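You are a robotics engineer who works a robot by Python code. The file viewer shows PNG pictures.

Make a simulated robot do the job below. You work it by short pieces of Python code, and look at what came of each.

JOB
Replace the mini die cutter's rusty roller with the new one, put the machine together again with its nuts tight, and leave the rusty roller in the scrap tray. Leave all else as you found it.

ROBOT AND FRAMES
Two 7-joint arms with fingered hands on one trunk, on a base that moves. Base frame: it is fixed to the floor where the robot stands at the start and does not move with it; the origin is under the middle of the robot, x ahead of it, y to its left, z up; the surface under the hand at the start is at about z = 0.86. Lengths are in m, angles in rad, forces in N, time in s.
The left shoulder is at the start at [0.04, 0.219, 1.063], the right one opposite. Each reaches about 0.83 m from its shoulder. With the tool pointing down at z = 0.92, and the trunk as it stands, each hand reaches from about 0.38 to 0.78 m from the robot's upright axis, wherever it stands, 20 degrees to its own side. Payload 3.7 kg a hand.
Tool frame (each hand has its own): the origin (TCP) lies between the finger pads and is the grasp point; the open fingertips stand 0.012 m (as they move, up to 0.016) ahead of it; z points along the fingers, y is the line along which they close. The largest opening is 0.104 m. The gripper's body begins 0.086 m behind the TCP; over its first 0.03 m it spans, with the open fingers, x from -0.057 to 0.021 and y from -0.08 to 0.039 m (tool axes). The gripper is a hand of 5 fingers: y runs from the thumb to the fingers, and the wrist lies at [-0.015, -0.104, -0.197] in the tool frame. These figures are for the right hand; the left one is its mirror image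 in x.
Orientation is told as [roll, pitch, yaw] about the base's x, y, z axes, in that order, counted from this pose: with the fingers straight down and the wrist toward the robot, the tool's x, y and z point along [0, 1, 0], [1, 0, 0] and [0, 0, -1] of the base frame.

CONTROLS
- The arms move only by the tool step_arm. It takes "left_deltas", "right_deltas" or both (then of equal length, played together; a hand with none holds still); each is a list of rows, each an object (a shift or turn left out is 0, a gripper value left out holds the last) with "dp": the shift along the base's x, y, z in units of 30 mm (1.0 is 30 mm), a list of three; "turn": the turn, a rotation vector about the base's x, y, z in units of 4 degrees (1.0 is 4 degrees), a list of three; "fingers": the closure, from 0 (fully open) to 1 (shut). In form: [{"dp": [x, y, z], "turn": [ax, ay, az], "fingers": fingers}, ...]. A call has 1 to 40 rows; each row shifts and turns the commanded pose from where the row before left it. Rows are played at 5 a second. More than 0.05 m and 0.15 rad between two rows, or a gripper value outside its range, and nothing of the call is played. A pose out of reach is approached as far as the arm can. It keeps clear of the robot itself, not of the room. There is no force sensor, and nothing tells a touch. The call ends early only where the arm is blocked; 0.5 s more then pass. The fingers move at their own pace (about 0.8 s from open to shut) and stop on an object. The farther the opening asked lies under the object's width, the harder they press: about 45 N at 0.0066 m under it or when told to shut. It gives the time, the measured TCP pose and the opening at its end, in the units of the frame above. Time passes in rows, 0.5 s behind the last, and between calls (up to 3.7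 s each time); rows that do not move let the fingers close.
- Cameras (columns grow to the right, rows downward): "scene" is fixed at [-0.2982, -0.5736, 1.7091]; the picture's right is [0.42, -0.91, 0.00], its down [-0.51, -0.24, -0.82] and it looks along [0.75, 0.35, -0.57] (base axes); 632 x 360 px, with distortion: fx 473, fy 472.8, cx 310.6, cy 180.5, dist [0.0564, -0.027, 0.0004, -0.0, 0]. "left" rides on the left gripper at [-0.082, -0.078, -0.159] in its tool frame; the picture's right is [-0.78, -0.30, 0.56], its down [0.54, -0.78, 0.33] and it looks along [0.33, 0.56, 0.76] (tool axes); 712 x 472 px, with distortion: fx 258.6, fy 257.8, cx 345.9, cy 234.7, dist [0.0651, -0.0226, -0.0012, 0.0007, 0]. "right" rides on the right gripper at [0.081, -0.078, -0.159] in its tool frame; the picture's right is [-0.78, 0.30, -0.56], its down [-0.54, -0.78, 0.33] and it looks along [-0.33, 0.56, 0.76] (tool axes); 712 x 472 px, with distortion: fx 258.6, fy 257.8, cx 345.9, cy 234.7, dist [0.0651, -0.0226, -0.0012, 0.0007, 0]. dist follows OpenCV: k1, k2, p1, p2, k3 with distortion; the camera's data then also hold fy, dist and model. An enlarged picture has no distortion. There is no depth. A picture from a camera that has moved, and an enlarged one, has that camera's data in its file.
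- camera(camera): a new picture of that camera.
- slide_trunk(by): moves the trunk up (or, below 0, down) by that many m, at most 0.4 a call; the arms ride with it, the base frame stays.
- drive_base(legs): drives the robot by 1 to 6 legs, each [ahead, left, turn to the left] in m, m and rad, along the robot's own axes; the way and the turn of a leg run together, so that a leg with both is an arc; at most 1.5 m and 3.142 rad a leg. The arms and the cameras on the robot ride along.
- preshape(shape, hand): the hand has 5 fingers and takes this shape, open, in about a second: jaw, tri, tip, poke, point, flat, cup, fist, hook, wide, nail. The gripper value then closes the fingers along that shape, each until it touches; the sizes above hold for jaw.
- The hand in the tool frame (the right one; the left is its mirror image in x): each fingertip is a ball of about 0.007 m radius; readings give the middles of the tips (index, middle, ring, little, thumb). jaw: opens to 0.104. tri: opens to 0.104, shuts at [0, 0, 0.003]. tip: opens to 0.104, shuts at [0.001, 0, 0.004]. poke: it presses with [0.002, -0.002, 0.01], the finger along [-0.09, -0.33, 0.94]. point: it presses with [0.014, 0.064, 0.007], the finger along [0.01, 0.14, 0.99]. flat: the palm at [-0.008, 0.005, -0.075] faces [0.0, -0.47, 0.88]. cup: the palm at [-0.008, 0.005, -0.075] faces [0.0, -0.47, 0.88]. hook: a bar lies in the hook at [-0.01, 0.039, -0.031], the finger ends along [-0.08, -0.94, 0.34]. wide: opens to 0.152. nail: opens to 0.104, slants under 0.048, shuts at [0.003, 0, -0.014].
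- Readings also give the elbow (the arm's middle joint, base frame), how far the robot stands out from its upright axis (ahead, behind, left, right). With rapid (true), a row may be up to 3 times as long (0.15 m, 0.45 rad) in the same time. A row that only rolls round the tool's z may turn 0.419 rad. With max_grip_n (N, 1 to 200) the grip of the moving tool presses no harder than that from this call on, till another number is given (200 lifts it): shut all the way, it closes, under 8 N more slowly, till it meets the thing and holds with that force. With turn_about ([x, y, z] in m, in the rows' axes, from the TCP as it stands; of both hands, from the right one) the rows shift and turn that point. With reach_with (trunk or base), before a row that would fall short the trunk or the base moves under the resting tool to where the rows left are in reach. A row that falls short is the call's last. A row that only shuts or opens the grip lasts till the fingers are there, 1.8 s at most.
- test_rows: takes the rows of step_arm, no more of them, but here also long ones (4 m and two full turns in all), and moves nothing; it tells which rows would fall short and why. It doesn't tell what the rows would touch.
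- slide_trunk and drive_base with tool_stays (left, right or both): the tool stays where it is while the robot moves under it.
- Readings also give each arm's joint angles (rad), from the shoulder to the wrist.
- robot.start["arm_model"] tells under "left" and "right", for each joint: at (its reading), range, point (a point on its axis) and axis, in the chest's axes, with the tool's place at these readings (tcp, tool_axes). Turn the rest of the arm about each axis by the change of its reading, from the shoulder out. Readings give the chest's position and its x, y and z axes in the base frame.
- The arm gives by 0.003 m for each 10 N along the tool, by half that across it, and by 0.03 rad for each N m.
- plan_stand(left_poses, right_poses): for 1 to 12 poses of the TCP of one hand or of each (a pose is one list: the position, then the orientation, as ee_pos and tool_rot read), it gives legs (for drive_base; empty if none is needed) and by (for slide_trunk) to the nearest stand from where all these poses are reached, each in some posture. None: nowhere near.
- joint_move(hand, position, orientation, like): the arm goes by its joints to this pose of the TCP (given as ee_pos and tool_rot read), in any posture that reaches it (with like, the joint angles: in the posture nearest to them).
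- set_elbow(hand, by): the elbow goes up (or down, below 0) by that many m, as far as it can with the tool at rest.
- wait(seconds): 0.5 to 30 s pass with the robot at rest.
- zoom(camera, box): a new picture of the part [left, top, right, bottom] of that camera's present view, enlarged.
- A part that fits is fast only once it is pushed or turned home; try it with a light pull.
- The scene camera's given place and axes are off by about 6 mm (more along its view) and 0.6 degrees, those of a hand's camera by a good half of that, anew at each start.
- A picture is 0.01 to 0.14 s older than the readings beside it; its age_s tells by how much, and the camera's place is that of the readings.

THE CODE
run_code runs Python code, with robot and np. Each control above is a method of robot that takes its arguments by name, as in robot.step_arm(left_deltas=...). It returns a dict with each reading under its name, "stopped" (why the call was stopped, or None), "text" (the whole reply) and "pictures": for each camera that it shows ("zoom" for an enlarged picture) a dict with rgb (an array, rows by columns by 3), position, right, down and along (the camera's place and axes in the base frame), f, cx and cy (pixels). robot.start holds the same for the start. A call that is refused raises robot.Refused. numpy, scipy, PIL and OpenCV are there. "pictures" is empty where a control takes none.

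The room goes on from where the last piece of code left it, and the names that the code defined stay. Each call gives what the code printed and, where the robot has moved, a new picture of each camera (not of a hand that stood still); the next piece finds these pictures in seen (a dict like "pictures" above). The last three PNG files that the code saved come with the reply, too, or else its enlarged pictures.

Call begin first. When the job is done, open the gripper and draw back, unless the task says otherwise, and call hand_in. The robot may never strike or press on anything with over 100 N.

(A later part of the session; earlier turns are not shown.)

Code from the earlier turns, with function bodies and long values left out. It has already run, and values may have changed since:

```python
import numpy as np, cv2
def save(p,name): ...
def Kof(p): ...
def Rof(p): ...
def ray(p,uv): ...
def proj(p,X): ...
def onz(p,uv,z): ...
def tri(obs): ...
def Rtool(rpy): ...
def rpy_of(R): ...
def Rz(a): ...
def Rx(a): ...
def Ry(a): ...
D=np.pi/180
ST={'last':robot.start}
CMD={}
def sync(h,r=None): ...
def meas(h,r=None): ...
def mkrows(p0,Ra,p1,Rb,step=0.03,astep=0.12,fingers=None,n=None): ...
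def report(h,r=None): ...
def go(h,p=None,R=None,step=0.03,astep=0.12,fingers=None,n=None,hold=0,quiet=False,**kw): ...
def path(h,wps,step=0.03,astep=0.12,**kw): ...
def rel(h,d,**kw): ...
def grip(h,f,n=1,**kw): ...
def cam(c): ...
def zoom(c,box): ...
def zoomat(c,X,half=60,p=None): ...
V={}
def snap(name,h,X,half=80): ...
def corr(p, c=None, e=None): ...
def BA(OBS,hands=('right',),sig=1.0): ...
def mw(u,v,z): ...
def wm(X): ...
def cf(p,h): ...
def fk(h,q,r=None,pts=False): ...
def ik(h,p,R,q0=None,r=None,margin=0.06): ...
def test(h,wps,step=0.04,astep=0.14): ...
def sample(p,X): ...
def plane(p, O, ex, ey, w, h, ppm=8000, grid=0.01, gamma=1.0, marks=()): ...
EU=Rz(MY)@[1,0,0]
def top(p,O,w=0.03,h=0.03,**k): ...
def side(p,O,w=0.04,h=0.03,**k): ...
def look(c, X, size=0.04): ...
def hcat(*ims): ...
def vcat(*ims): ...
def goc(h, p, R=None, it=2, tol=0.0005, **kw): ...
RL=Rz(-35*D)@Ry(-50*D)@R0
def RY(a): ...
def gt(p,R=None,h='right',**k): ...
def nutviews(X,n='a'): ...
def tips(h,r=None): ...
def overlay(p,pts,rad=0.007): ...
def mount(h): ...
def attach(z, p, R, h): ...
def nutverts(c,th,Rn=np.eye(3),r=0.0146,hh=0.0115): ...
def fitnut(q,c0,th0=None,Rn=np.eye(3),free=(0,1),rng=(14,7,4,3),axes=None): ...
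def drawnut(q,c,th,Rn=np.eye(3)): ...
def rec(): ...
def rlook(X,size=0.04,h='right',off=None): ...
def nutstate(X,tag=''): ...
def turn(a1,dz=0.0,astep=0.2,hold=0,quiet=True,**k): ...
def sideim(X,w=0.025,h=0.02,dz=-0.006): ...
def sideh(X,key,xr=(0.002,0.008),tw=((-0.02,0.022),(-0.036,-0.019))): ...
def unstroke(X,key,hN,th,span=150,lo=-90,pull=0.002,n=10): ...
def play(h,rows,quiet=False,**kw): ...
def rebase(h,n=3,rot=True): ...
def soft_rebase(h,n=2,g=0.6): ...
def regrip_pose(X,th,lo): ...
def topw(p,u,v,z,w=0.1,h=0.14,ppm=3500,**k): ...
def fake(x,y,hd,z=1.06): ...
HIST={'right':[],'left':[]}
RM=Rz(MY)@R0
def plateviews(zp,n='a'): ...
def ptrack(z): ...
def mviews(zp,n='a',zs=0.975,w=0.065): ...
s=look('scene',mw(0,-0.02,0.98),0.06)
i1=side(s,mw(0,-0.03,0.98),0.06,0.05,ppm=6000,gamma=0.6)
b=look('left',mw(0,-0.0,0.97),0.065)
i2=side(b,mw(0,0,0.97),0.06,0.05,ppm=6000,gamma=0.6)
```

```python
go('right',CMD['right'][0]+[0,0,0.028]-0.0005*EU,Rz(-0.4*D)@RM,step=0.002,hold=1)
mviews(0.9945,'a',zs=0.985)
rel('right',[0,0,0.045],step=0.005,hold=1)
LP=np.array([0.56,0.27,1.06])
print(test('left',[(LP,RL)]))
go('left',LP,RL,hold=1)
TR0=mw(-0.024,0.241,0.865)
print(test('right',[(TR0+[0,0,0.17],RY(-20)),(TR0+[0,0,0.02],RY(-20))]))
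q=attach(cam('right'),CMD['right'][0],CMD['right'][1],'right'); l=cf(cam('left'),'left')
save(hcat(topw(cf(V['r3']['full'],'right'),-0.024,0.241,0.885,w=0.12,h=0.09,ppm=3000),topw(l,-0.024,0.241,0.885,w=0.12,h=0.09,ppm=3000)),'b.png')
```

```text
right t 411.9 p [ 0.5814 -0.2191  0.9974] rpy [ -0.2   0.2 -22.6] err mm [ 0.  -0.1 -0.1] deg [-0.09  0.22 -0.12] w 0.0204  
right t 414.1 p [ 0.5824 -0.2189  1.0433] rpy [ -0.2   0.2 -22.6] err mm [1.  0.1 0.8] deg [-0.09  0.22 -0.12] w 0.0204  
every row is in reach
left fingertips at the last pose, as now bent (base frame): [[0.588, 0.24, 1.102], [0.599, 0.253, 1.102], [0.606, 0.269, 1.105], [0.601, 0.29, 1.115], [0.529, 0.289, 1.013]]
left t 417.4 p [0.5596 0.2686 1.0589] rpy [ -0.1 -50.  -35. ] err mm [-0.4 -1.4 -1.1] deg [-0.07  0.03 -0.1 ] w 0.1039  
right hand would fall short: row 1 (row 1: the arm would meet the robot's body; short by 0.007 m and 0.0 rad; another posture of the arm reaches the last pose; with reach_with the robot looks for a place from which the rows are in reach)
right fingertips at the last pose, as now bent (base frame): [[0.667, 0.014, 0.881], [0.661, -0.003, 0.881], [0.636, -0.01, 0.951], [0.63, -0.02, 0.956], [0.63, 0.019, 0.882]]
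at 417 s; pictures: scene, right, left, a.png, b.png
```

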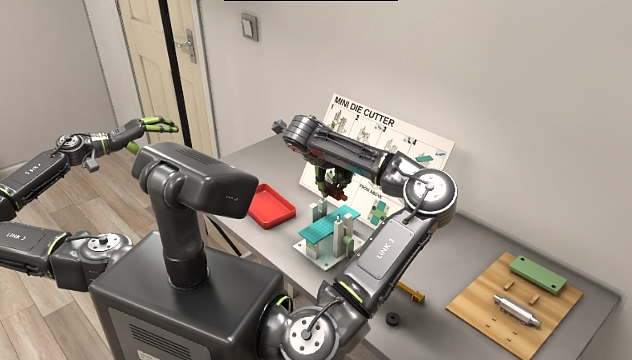

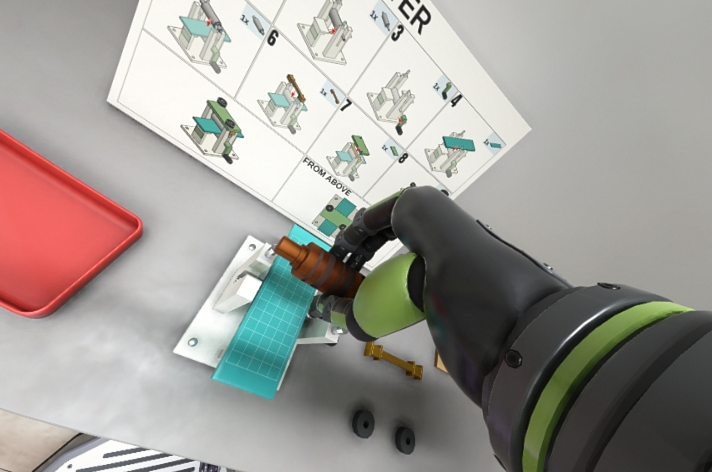

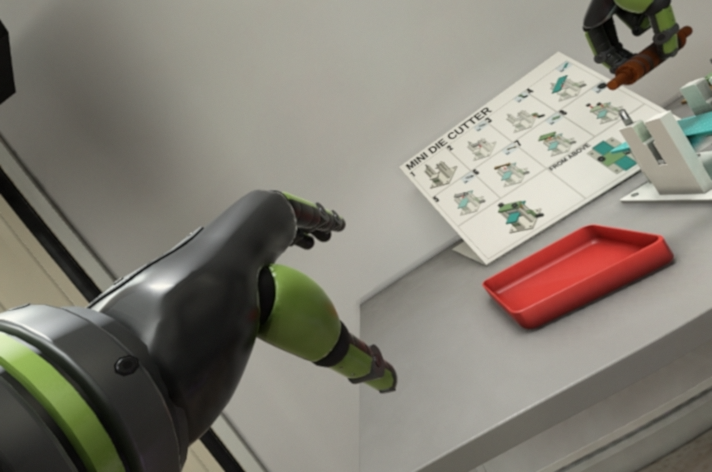

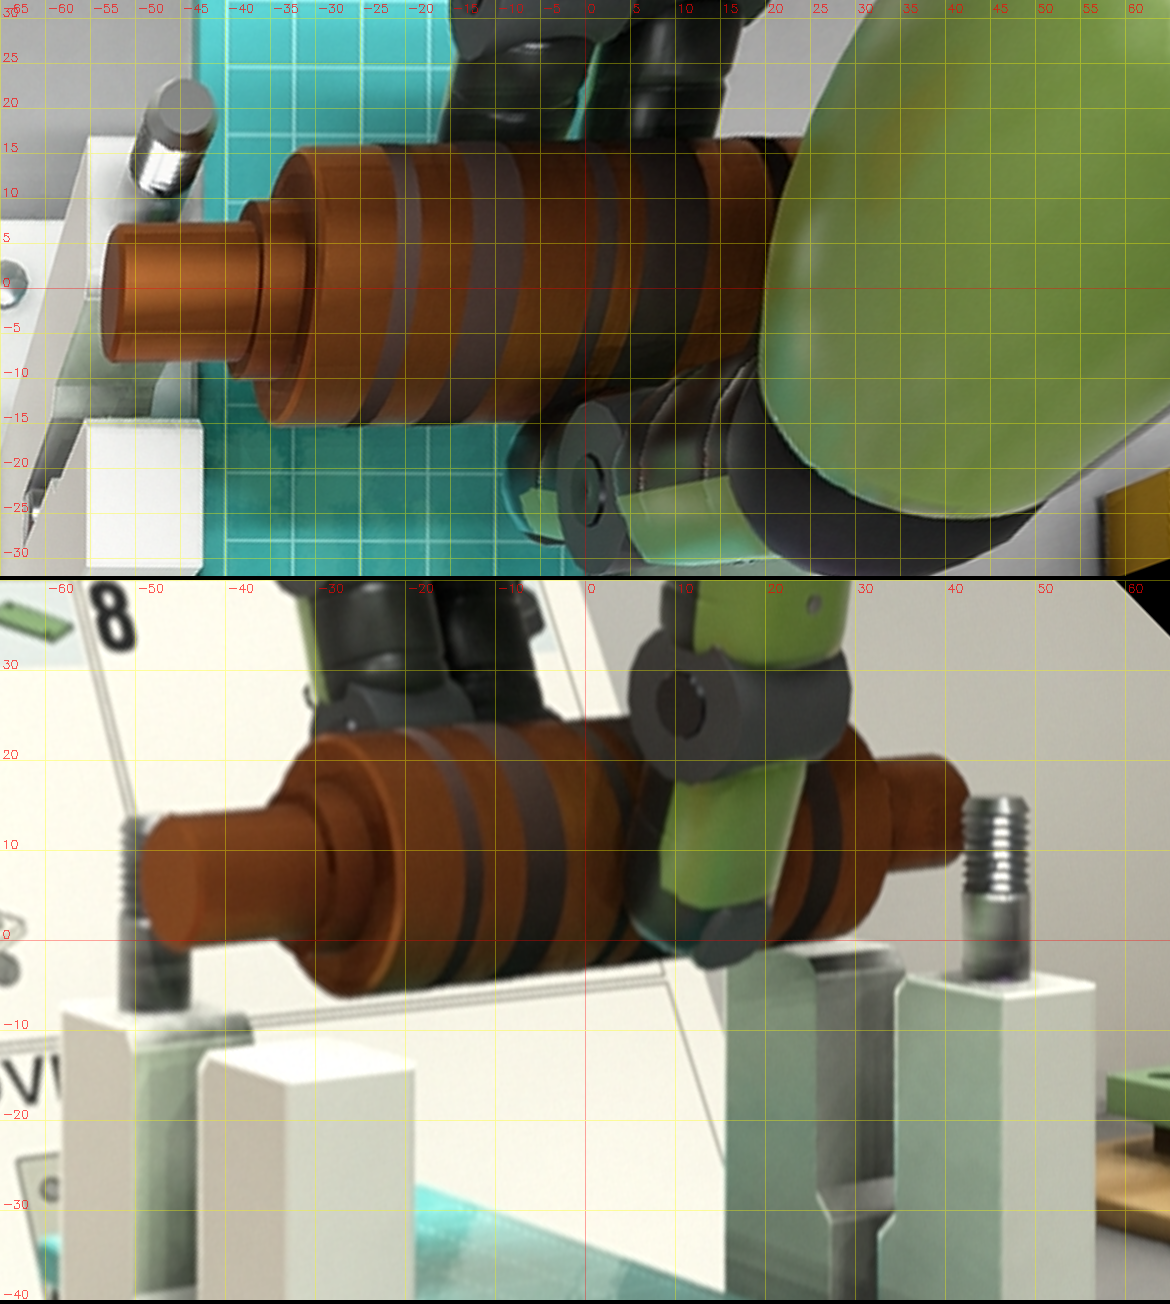

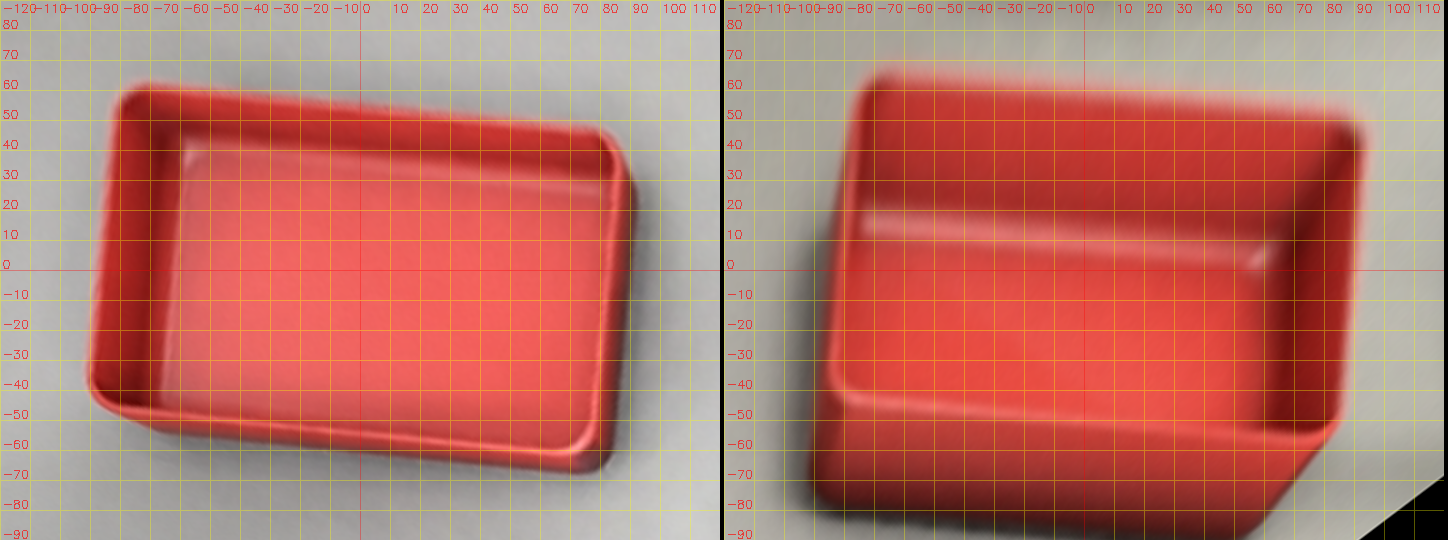

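```python
TR0=mw(-0.024,0.232,0.0)
for y in (-10,0):
    print(y,test('right',[(TR0+[0,0,1.04],RY(y)),(TR0+[0,0,0.88],RY(y))]))
qq,ep,er=ik('right',TR0+[0,0,0.88],RY(-10)); p,R,Pts=fk('right',qq,pts=True); print(qq,ep,er); print(np.array([wm(x) for x in Pts]))
```

```text
-10 every row is in reach
right fingertips at the last pose, as now bent (base frame): [[0.663, 0.009, 0.876], [0.66, -0.009, 0.876], [0.637, -0.02, 0.946], [0.633, -0.031, 0.951], [0.626, 0.007, 0.877]]
0 every row is in reach
right fingertips at the last pose, as now bent (base frame): [[0.662, 0.012, 0.876], [0.662, -0.006, 0.876], [0.641, -0.021, 0.946], [0.639, -0.033, 0.951], [0.625, 0.004, 0.877]]
[ 1.7546 -0.2436 -1.7654  1.1236  1.1857 -1.4219  1.6021] 7.073500422164863e-07 1.0635179914161777e-05
[[-0.3667 -0.2324  1.0605]
 [-0.341  -0.2959  1.0607]
 [-0.2655 -0.2405  1.0776]
 [-0.1    -0.095   1.1121]
 [-0.0945  0.0003  1.1045]
 [-0.123   0.1954  1.0772]
 [-0.0906  0.2023  1.0333]]
at 417 s; pictures: scene
```

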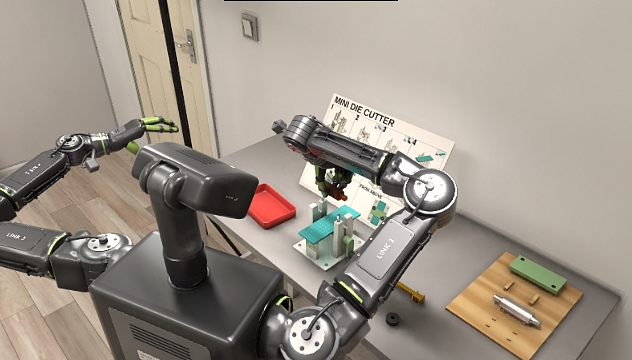

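```python
go('right',TR0+[0,0,1.04],RY(-10),step=0.02,hold=1); print(wm(ST['last']['right_elbow']))
go('right',TR0+[0,0,0.96],step=0.015,hold=1); print(wm(ST['last']['right_elbow']))
assert ST['last']['right_elbow'][2]>1.08
go('right',TR0+[0,0,0.91],step=0.015,hold=1); print(wm(ST['last']['right_elbow']))
go('right',TR0+[0,0,0.892],step=0.005,hold=1); print(wm(ST['last']['right_elbow'])); rebase('right',3)
b=look('left',TR0+[0,0,0.89],0.08); save(b,'a.png')
```

```text
right t 420.5 p [0.6463 0.0023 1.0395] rpy [-0.1 -0.2 -9.9] err mm [ 1.5 -2.2 -0.5] deg [-0.15 -0.21  0.14] w 0.0209  
[-0.1285 -0.0967  1.1846]
right t 422.4 p [0.6462 0.0042 0.9599] rpy [-0.2 -0.2 -9.9] err mm [ 1.4 -0.3 -0.1] deg [-0.27 -0.19  0.14] w 0.0209  
[-0.1028 -0.1014  1.1406]
right t 423.8 p [0.6454 0.0047 0.9103] rpy [-0.1 -0.2 -9.9] err mm [0.6 0.2 0.3] deg [-0.15 -0.21  0.14] w 0.0203  
[-0.0946 -0.102   1.1114]
right t 425.2 p [0.6452 0.0044 0.894 ] rpy [-0.2 -0.2 -9.9] err mm [ 0.4 -0.1  2. ] deg [-0.27 -0.19  0.14] w 0.0204  
[-0.0957 -0.0996  1.0984]
rebase [ 0.8 -0.1  0.7] [-0.23 -0.19  0.14] sd [0.4 0.2 0.9]
at 425 s; pictures: scene, right, a.png
```

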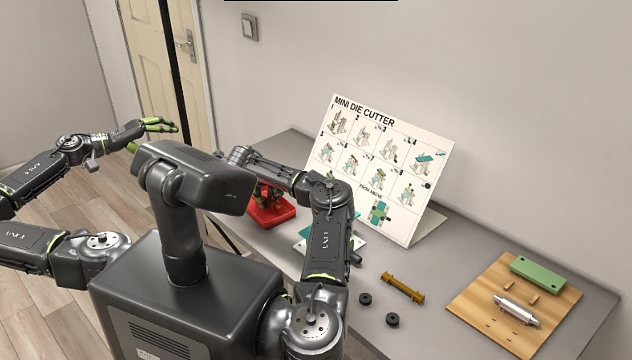

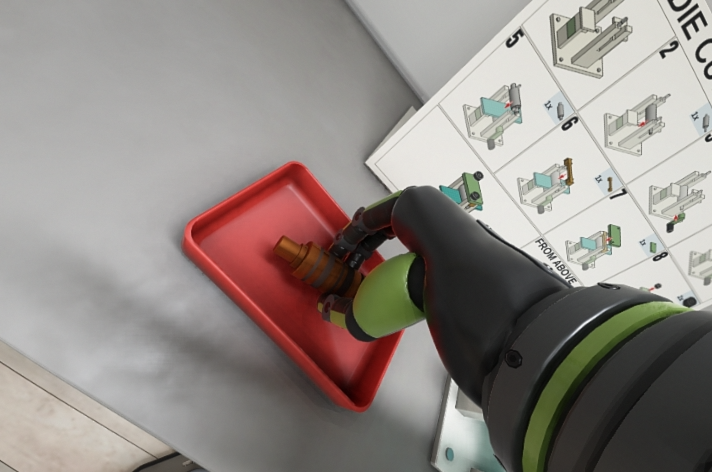

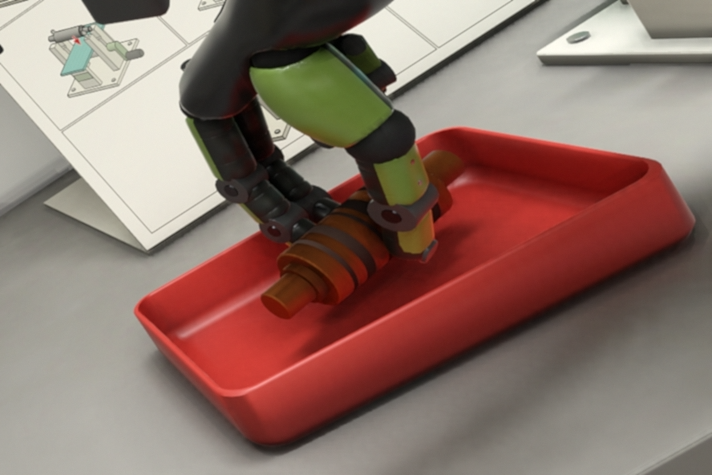

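```python
for z in (0.885,0.883,0.881,0.8795,0.878):
    go('right',TR0+[0,0,z],step=0.002,hold=1)
    if HIST['right'][-1][2]>0.0018: break
b=look('left',TR0+[0,0,0.88],0.06); save(b,'a.png')
```

```text
right t 426.7 p [0.6436 0.0037 0.8855] rpy [-0.2 -0.2 -9.9] err mm [-1.2 -0.8  0.5] deg [-0.04  0.01 -0.  ] w 0.0204  
right t 427.5 p [0.6436 0.0033 0.8832] rpy [-0.2 -0.2 -9.9] err mm [-1.2 -1.2  0.2] deg [-0.04  0.01 -0.  ] w 0.0204  
right t 428.4 p [0.6438 0.004  0.8804] rpy [-0.2 -0.2 -9.9] err mm [-1.  -0.5 -0.6] deg [-0.04  0.01 -0.  ] w 0.0204  
right t 428.8 p [0.6452 0.0045 0.8789] rpy [-0.2 -0.2 -9.9] err mm [ 0.4 -0.  -0.6] deg [-0.04  0.01 -0.  ] w 0.0204  
right t 429.3 p [0.6444 0.002  0.8782] rpy [-0.1 -0.2 -9.9] err mm [-0.4 -2.5  0.2] deg [ 0.08 -0.01  0.  ] w 0.0204
at 429 s; pictures: scene, right, a.png
```

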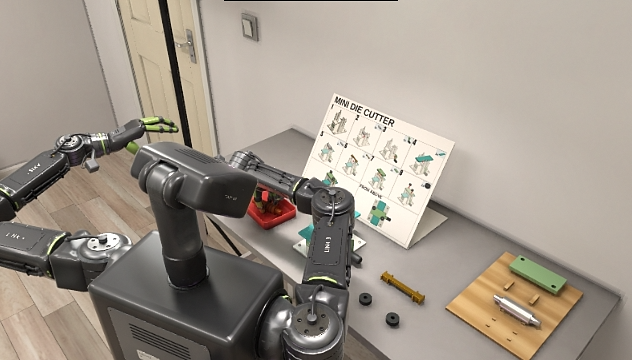

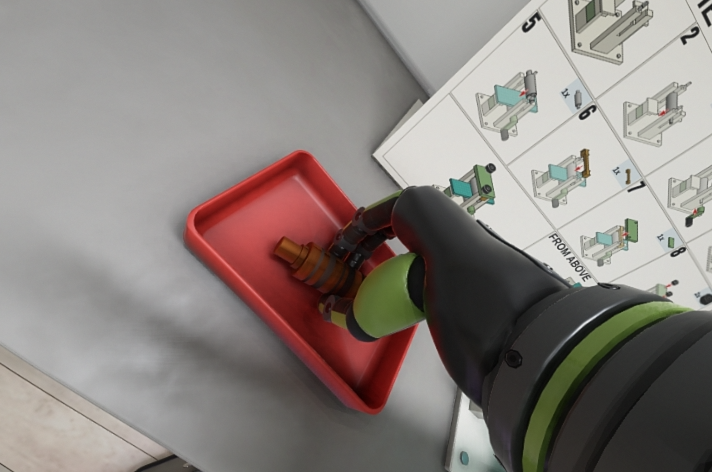

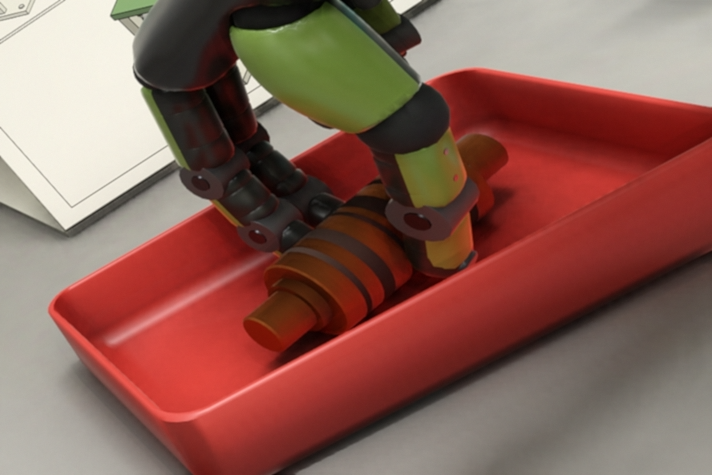

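```python
go('right',TR0+[0,0,0.8768],hold=1)
grip('right',0.72,2); grip('right',0.6,2)
rel('right',[0,0,0.04],step=0.008,hold=1)
b=look('left',TR0+[0,0,0.88],0.08); save(b,'a.png')
go('right',TR0+[0,0,1.05],step=0.025)
```

```text
right t 429.8 p [0.6445 0.0023 0.878 ] rpy [-0.1 -0.2 -9.9] err mm [-0.3 -2.2  1.2] deg [ 0.08 -0.01  0.  ] w 0.0206  
right t 431.0 p [0.6459 0.0042 0.8756] rpy [-0.1 -0.2 -9.9] err mm [ 1.1 -0.3 -1.2] deg [ 0.08 -0.01  0.  ] w 0.0291  
right t 432.1 p [0.6459 0.0039 0.8753] rpy [-0.2 -0.2 -9.9] err mm [ 1.1 -0.6 -1.5] deg [-0.04  0.01 -0.  ] w 0.0344  
right t 433.8 p [0.6437 0.0026 0.9146] rpy [-0.1 -0.2 -9.9] err mm [-1.1 -1.9 -2.2] deg [ 0.08 -0.01  0.  ] w 0.0412  
right t 435.5 p [0.6447 0.0039 1.0498] rpy [-0.1 -0.2 -9.9] err mm [-0.1 -0.6 -0.2] deg [ 0.08 -0.01  0.  ] w 0.0412
at 436 s; pictures: scene, right, a.png
```

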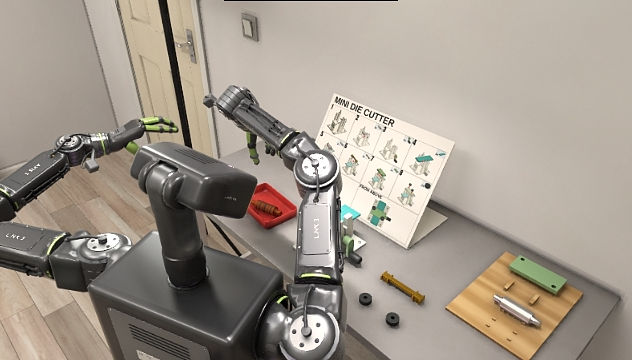

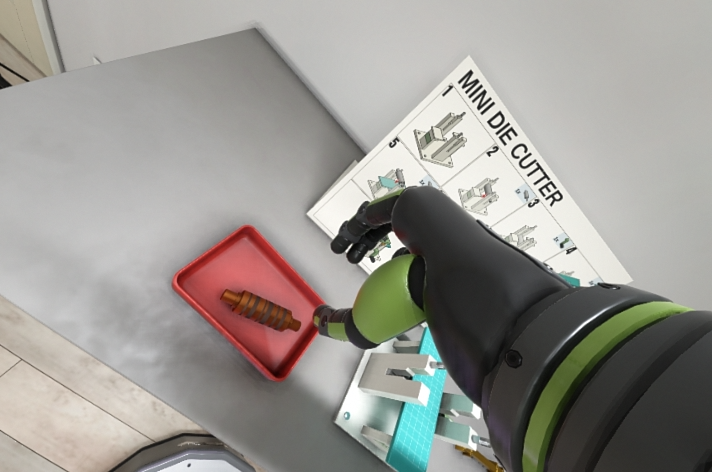

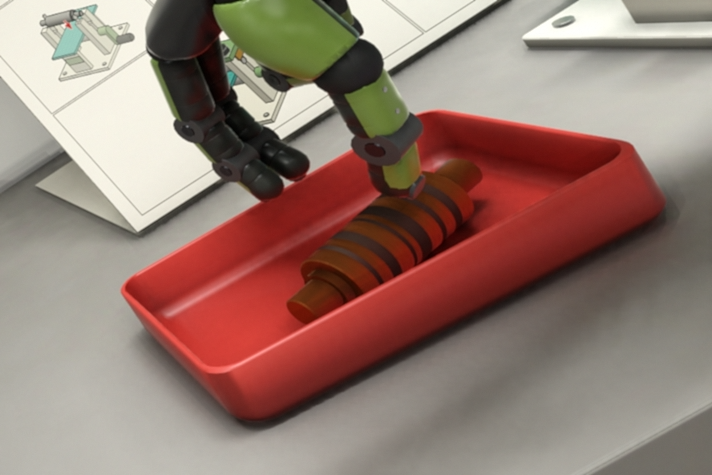

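```python
path('right',[(mw(-0.02,0.0,1.06),RM),(mw(0.03,-0.30,1.04),RM),(mw(0.15,-0.48,0.96),RM)],step=0.03,fingers=None) if False else None
path('right',[(mw(-0.02,0.0,1.06),RM),(mw(0.03,-0.30,1.04),RM),(mw(0.15,-0.48,0.96),RM)],step=0.03)
go('left',[0.58,0.03,0.99],RL,hold=1)
go('right',mw(0.155,-0.485,0.95),RM,hold=1,fingers=0.53); rel('right',[0,0,-0.003],hold=1); rebase('right',3)
a=rlook(mw(0.14,-0.4445,0.878),0.07); V['n1']=a; i1=topw(a,0.139,-0.4445,0.878,w=0.065,h=0.03,ppm=9000,grid=0.005)
go('right',mw(0.14,-0.4445,0.915),RM,hold=1)
a=rlook(mw(0.14,-0.43,0.878),0.06); V['n2']=a; i2=topw(a,0.139,-0.4445,0.878,w=0.065,h=0.03,ppm=9000,grid=0.005)
save(vcat(i1,i2),'a.png')
```

```text
right t 442.0 p [ 0.5403 -0.7212  0.9608] rpy [  0.1   0.  -21.8] err mm [ 1.6 -0.5  0.8] deg [ 0.05 -0.02  0.22] w 0.0412  
left t 445.7 p [0.5775 0.0275 0.99  ] rpy [  0.3 -50.2 -35. ] err mm [-2.5 -2.5 -0. ] deg [ 0.04 -0.26  0.27] w 0.1039  
right t 446.9 p [ 0.5432 -0.7295  0.9509] rpy [  0.1   0.1 -21.8] err mm [ 1.7 -2.3  0.9] deg [0.1  0.08 0.22] w 0.047  
right t 447.5 p [ 0.5419 -0.7283  0.9479] rpy [  0.1   0.1 -21.8] err mm [ 0.4 -1.1  0.9] deg [0.1  0.08 0.22] w 0.047  
rebase [ 1.2 -1.3  0.9] [0.08 0.05 0.22] sd [0.6 0.7 0. ]
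right t 448.4 p [ 0.5419 -0.6851  0.9154] rpy [  0.2   0.1 -22.3] err mm [-0.9 -1.1  0.4] deg [ 0.2   0.04 -0.3 ] w 0.047
at 448 s; pictures: scene, right, left, a.png
```

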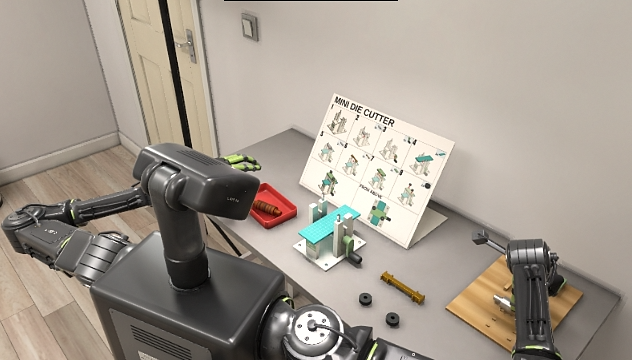

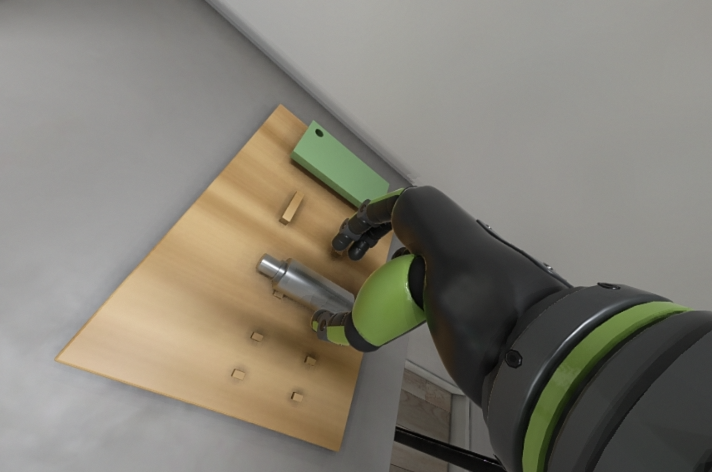

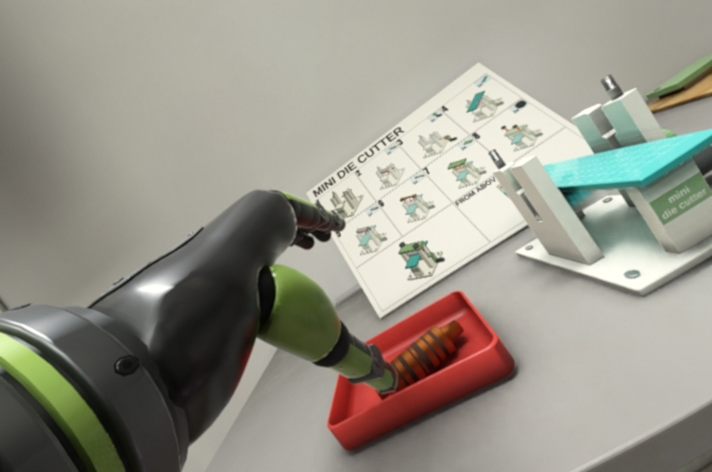

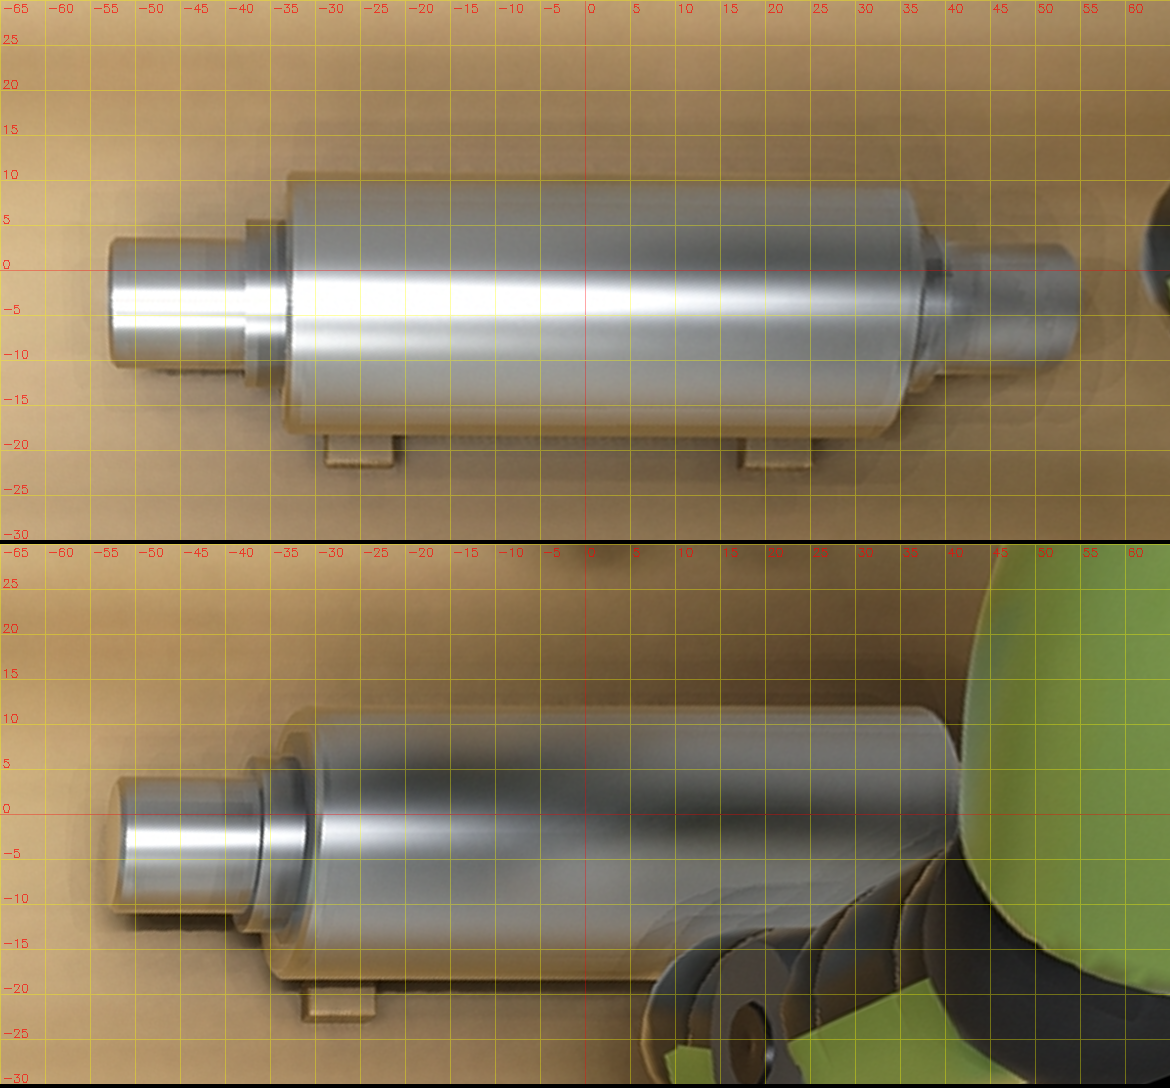

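```python
go('right',mw(0.1365,-0.4443,0.895),RM,step=0.007,hold=1)
go('right',mw(0.1365,-0.4443,0.8818),RM,step=0.004,hold=1)
a=rlook(mw(0.136,-0.43,0.878),0.06); i1=topw(a,0.1355,-0.4445,0.8785,w=0.065,h=0.03,ppm=9000,grid=0.005)
grip('right',1.0,2,max_grip_n=18); print(ST['last']['right_fingertips'])
rel('right',[0,0,0.006],step=0.0015,hold=1)
rel('right',[0,0,0.03],step=0.005,hold=1); print(ST['last']['right_fingertips'])
a=rlook(mw(0.136,-0.43,0.9145),0.06); i2=topw(a,0.1355,-0.4445,0.9145,w=0.065,h=0.03,ppm=9000,grid=0.005)
save(vcat(i1,i2),'a.png')
```

```text
right t 449.3 p [ 0.5392 -0.6817  0.8957] rpy [  0.2   0.  -22.3] err mm [-0.4  0.8  0.7] deg [ 0.16 -0.06 -0.3 ] w 0.047  
right t 450.5 p [ 0.5398 -0.682   0.8815] rpy [  0.2   0.1 -22.3] err mm [ 0.2  0.5 -0.3] deg [ 0.2   0.04 -0.3 ] w 0.047  
right t 452.2 p [ 0.5391 -0.6818  0.882 ] rpy [  0.2   0.1 -22.3] err mm [-0.5  0.7  0.2] deg [ 0.2   0.04 -0.3 ] w 0.0206  
[[0.0092, 0.0155, 0.004], [-0.0092, 0.0174, 0.0037], [-0.0249, -0.0066, -0.059], [-0.0362, -0.0082, -0.0641], [0.0002, -0.0206, 0.0038]]
right t 453.7 p [ 0.5391 -0.6837  0.8877] rpy [  0.2   0.1 -22.3] err mm [-0.5 -1.2 -0.1] deg [ 0.2   0.04 -0.3 ] w 0.0196  
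right t 455.3 p [ 0.5392 -0.6843  0.9168] rpy [  0.2   0.1 -22.3] err mm [-0.4 -1.8 -1. ] deg [ 0.2   0.04 -0.3 ] w 0.0197  
[[0.009, 0.0172, 0.0041], [-0.0077, 0.017, 0.0036], [-0.0254, -0.0035, -0.0656], [-0.037, -0.0054, -0.0711], [0.0005, -0.0198, 0.0036]]
at 455 s; pictures: scene, right, a.png
```

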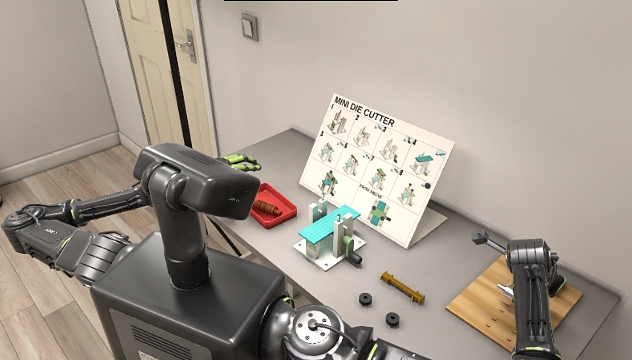

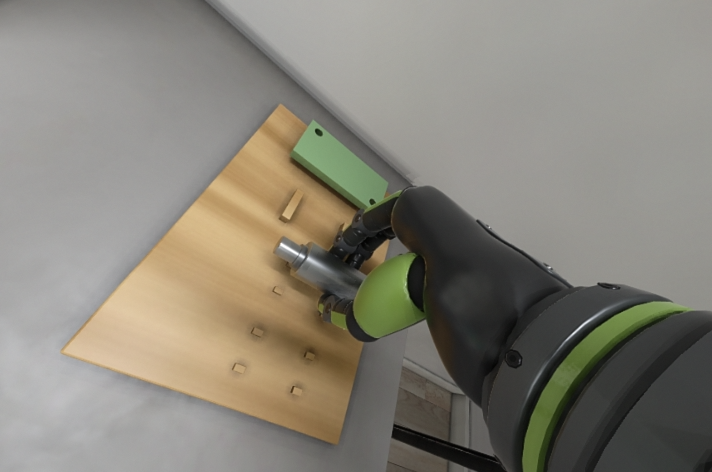

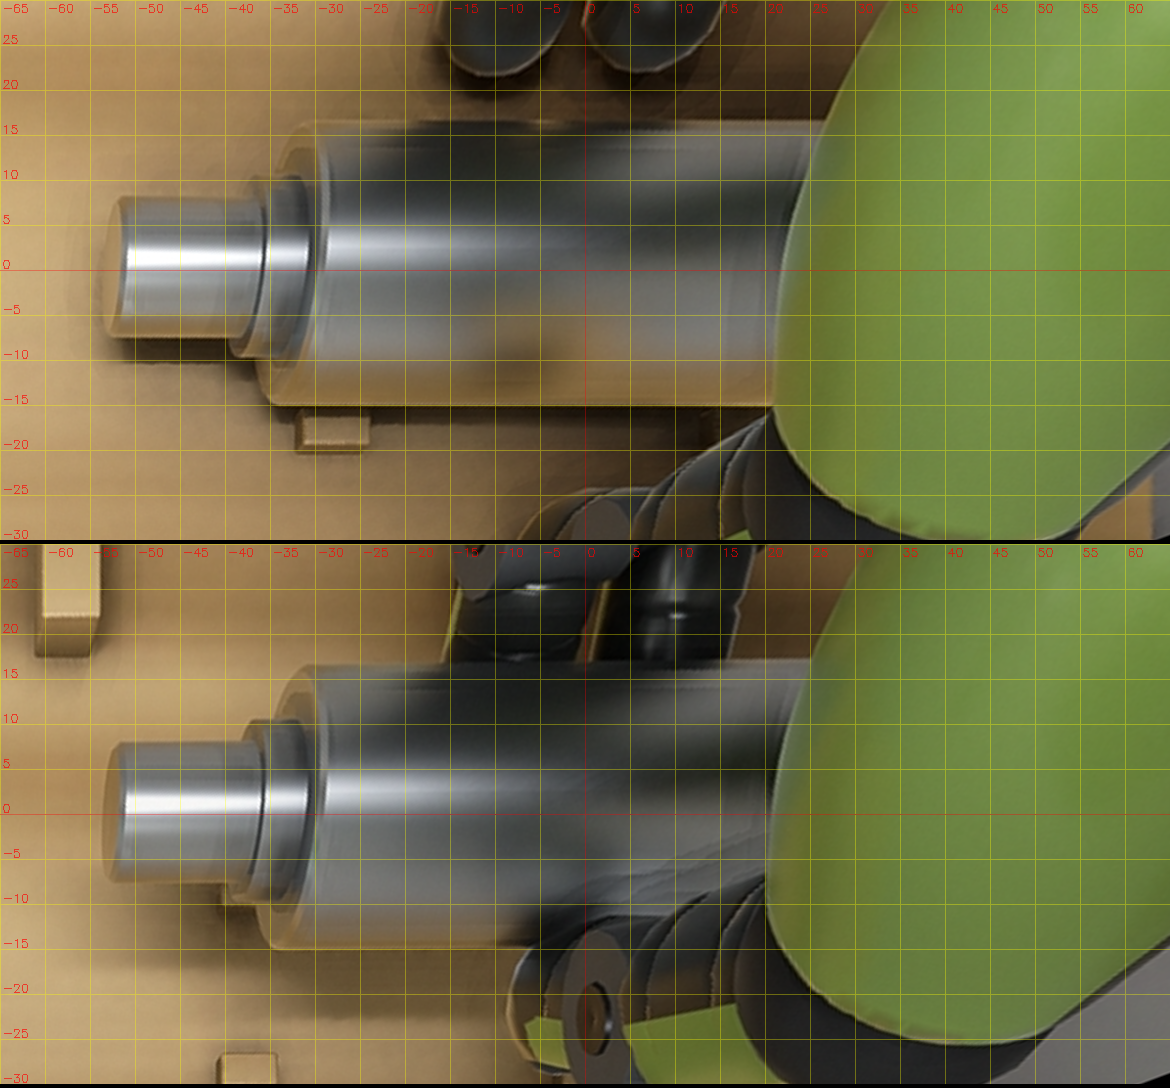

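```python
RI=Rz(-0.4*D)@RM
path('right',[(mw(0.12,-0.44,0.98),RM),(mw(0.03,-0.30,1.045),RM),(mw(0.001,0.0,1.045),RI)],step=0.02)
go('right',mw(0.001,0.0005,1.03),RI,step=0.008,hold=1)
go('right',mw(0.001,0.0005,1.02),RI,step=0.005,hold=1); rel('right',[0,0,-0.002],hold=1); rebase('right',3)
go('right',mw(0.001,0.0005,0.9975),RI,step=0.004,hold=1)
a,b=mviews(0.9942,'a',zs=0.985)
save(topw(a,0,0,0.979,w=0.065,h=0.032,ppm=9000,grid=0.005),'b.png')
```

```text
right t 462.2 p [ 0.5823 -0.2199  1.0432] rpy [  0.1  -0.1 -22.3] err mm [ 1.5 -0.  -1.8] deg [ 0.06 -0.15  0.1 ] w 0.0197  
right t 463.0 p [ 0.5811 -0.2193  1.029 ] rpy [  0.1  -0.1 -22.5] err mm [ 0.1  0.1 -1. ] deg [ 0.08 -0.1  -0.01] w 0.0197  
right t 463.8 p [ 0.5817 -0.2195  1.0184] rpy [  0.1  -0.1 -22.3] err mm [ 0.7 -0.1 -1.6] deg [ 0.06 -0.15  0.1 ] w 0.0197  
right t 464.3 p [ 0.5811 -0.2183  1.0163] rpy [  0.1  -0.1 -22.3] err mm [ 0.1  1.1 -1.7] deg [ 0.06 -0.15  0.1 ] w 0.0198  
rebase [ 0.3  0.4 -1.4] [ 0.07 -0.13  0.07] sd [0.3 0.5 0.3]
right t 465.6 p [ 0.5815 -0.2179  0.9978] rpy [  0.1  -0.1 -22.5] err mm [0.5 1.5 0.3] deg [ 0.06 -0.15 -0.01] w 0.0198
at 466 s; pictures: scene, right, a.png, b.png
```

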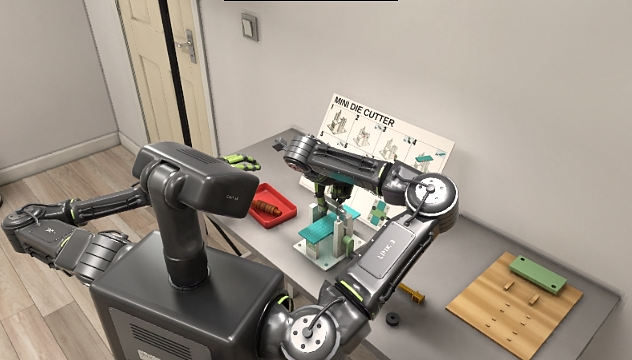

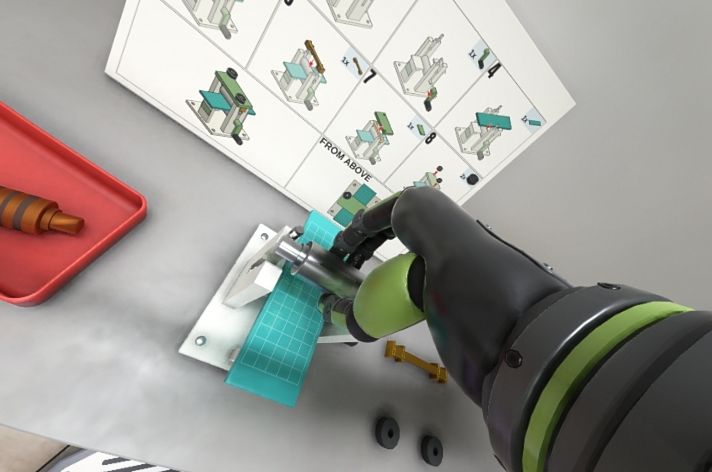

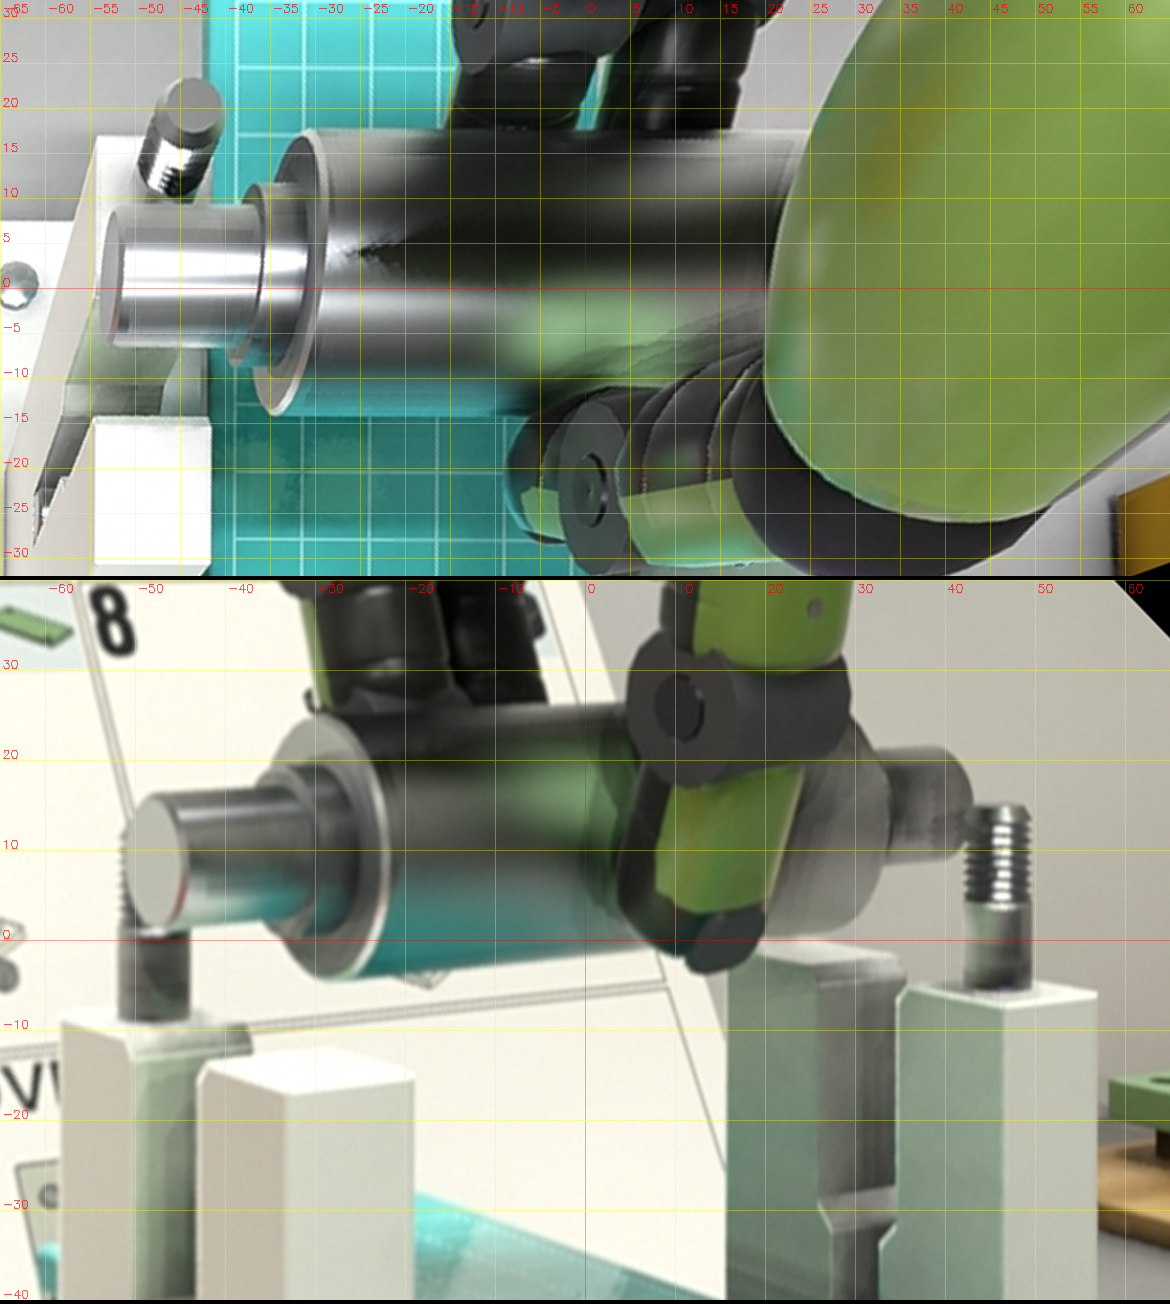

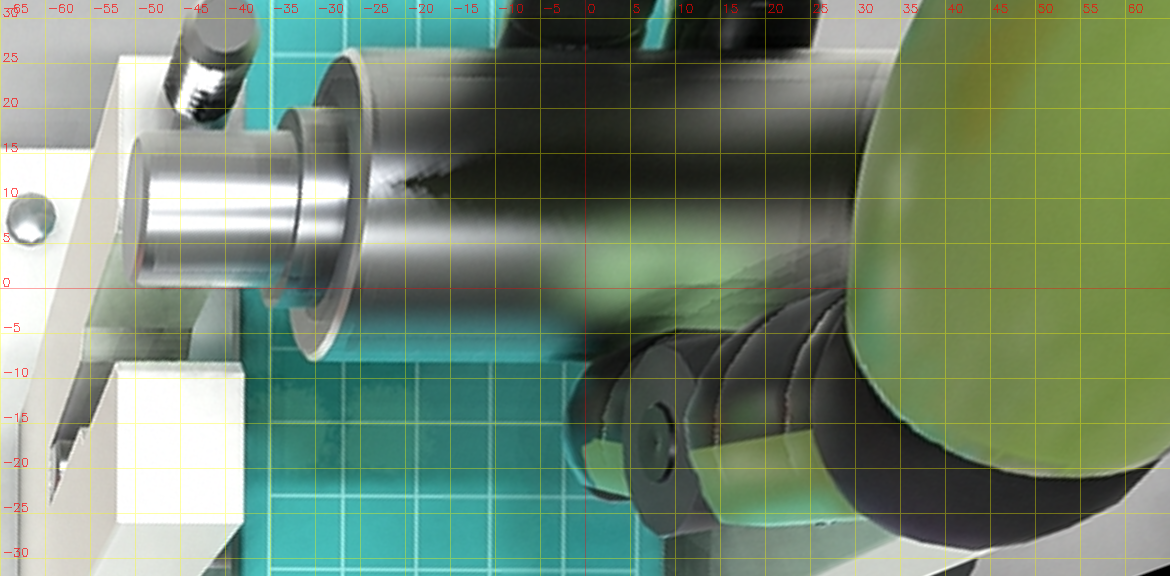

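```python
go('right',mw(0.0011,0.0003,0.984),RI,step=0.002,hold=1)
a,b=mviews(0.9835,'a',zs=0.98)
```

```text
right t 467.4 p [ 0.5795 -0.2203  0.9857] rpy [ -0.1   0.1 -22.5] err mm [-1.5 -0.7  1.7] deg [-0.08  0.1  -0.01] w 0.0198
at 467 s; pictures: scene, right, a.png
```

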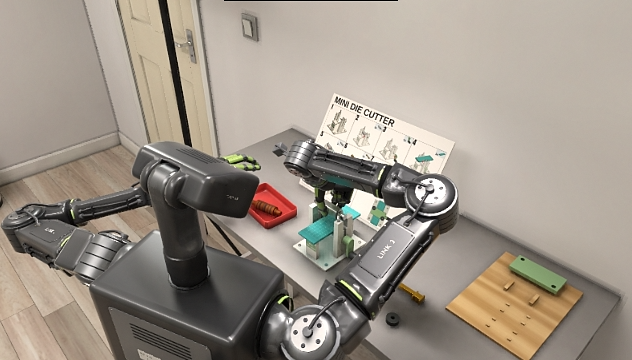

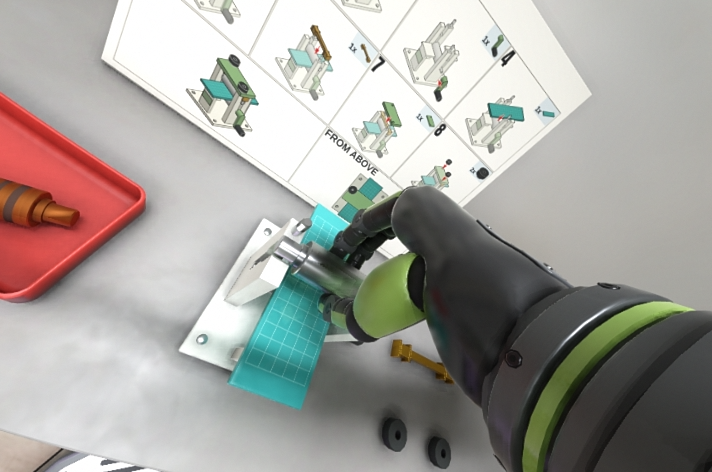

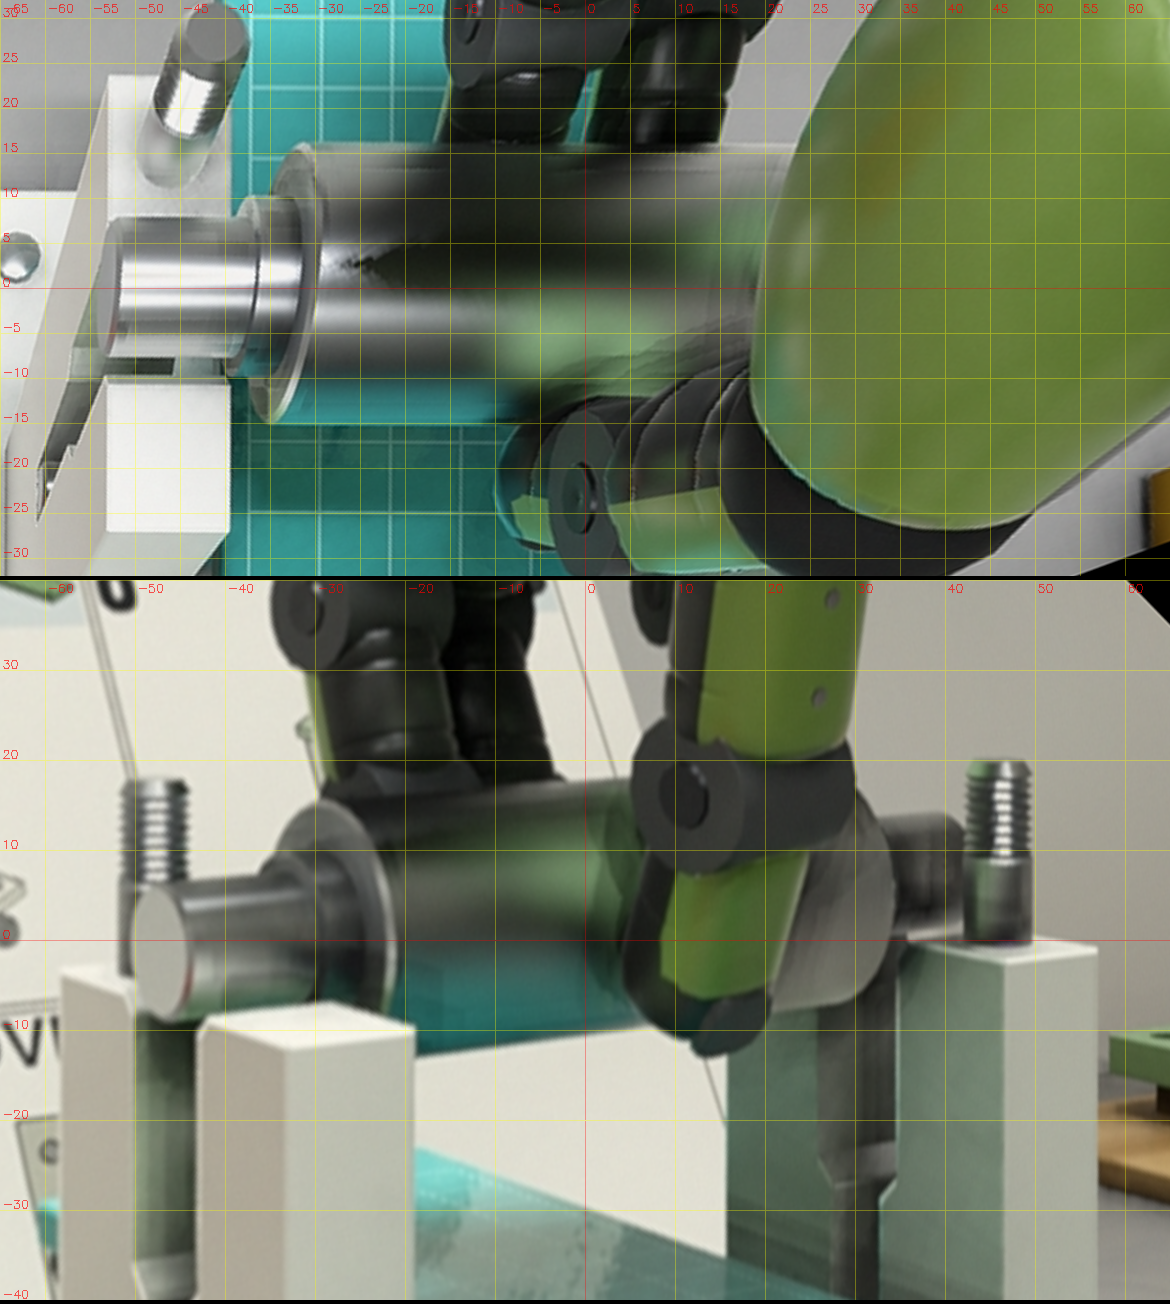

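```python
go('right',mw(0.0014,0.0005,0.978),RI,step=0.001,hold=1)
go('right',mw(0.0014,0.0005,0.970),RI,step=0.001,hold=1)
a,b=mviews(0.969,'a',zs=0.975)
```

```text
right t 469.1 p [ 0.5811 -0.2191  0.9783] rpy [ -0.1   0.  -22.6] err mm [-0.3  0.5  0.3] deg [-0.11  0.04 -0.12] w 0.0198  
right t 471.0 p [ 0.5808 -0.2195  0.9704] rpy [ -0.1   0.1 -22.6] err mm [-0.6  0.1  0.4] deg [-0.06  0.15 -0.12] w 0.0198
at 471 s; pictures: scene, right, a.png
```

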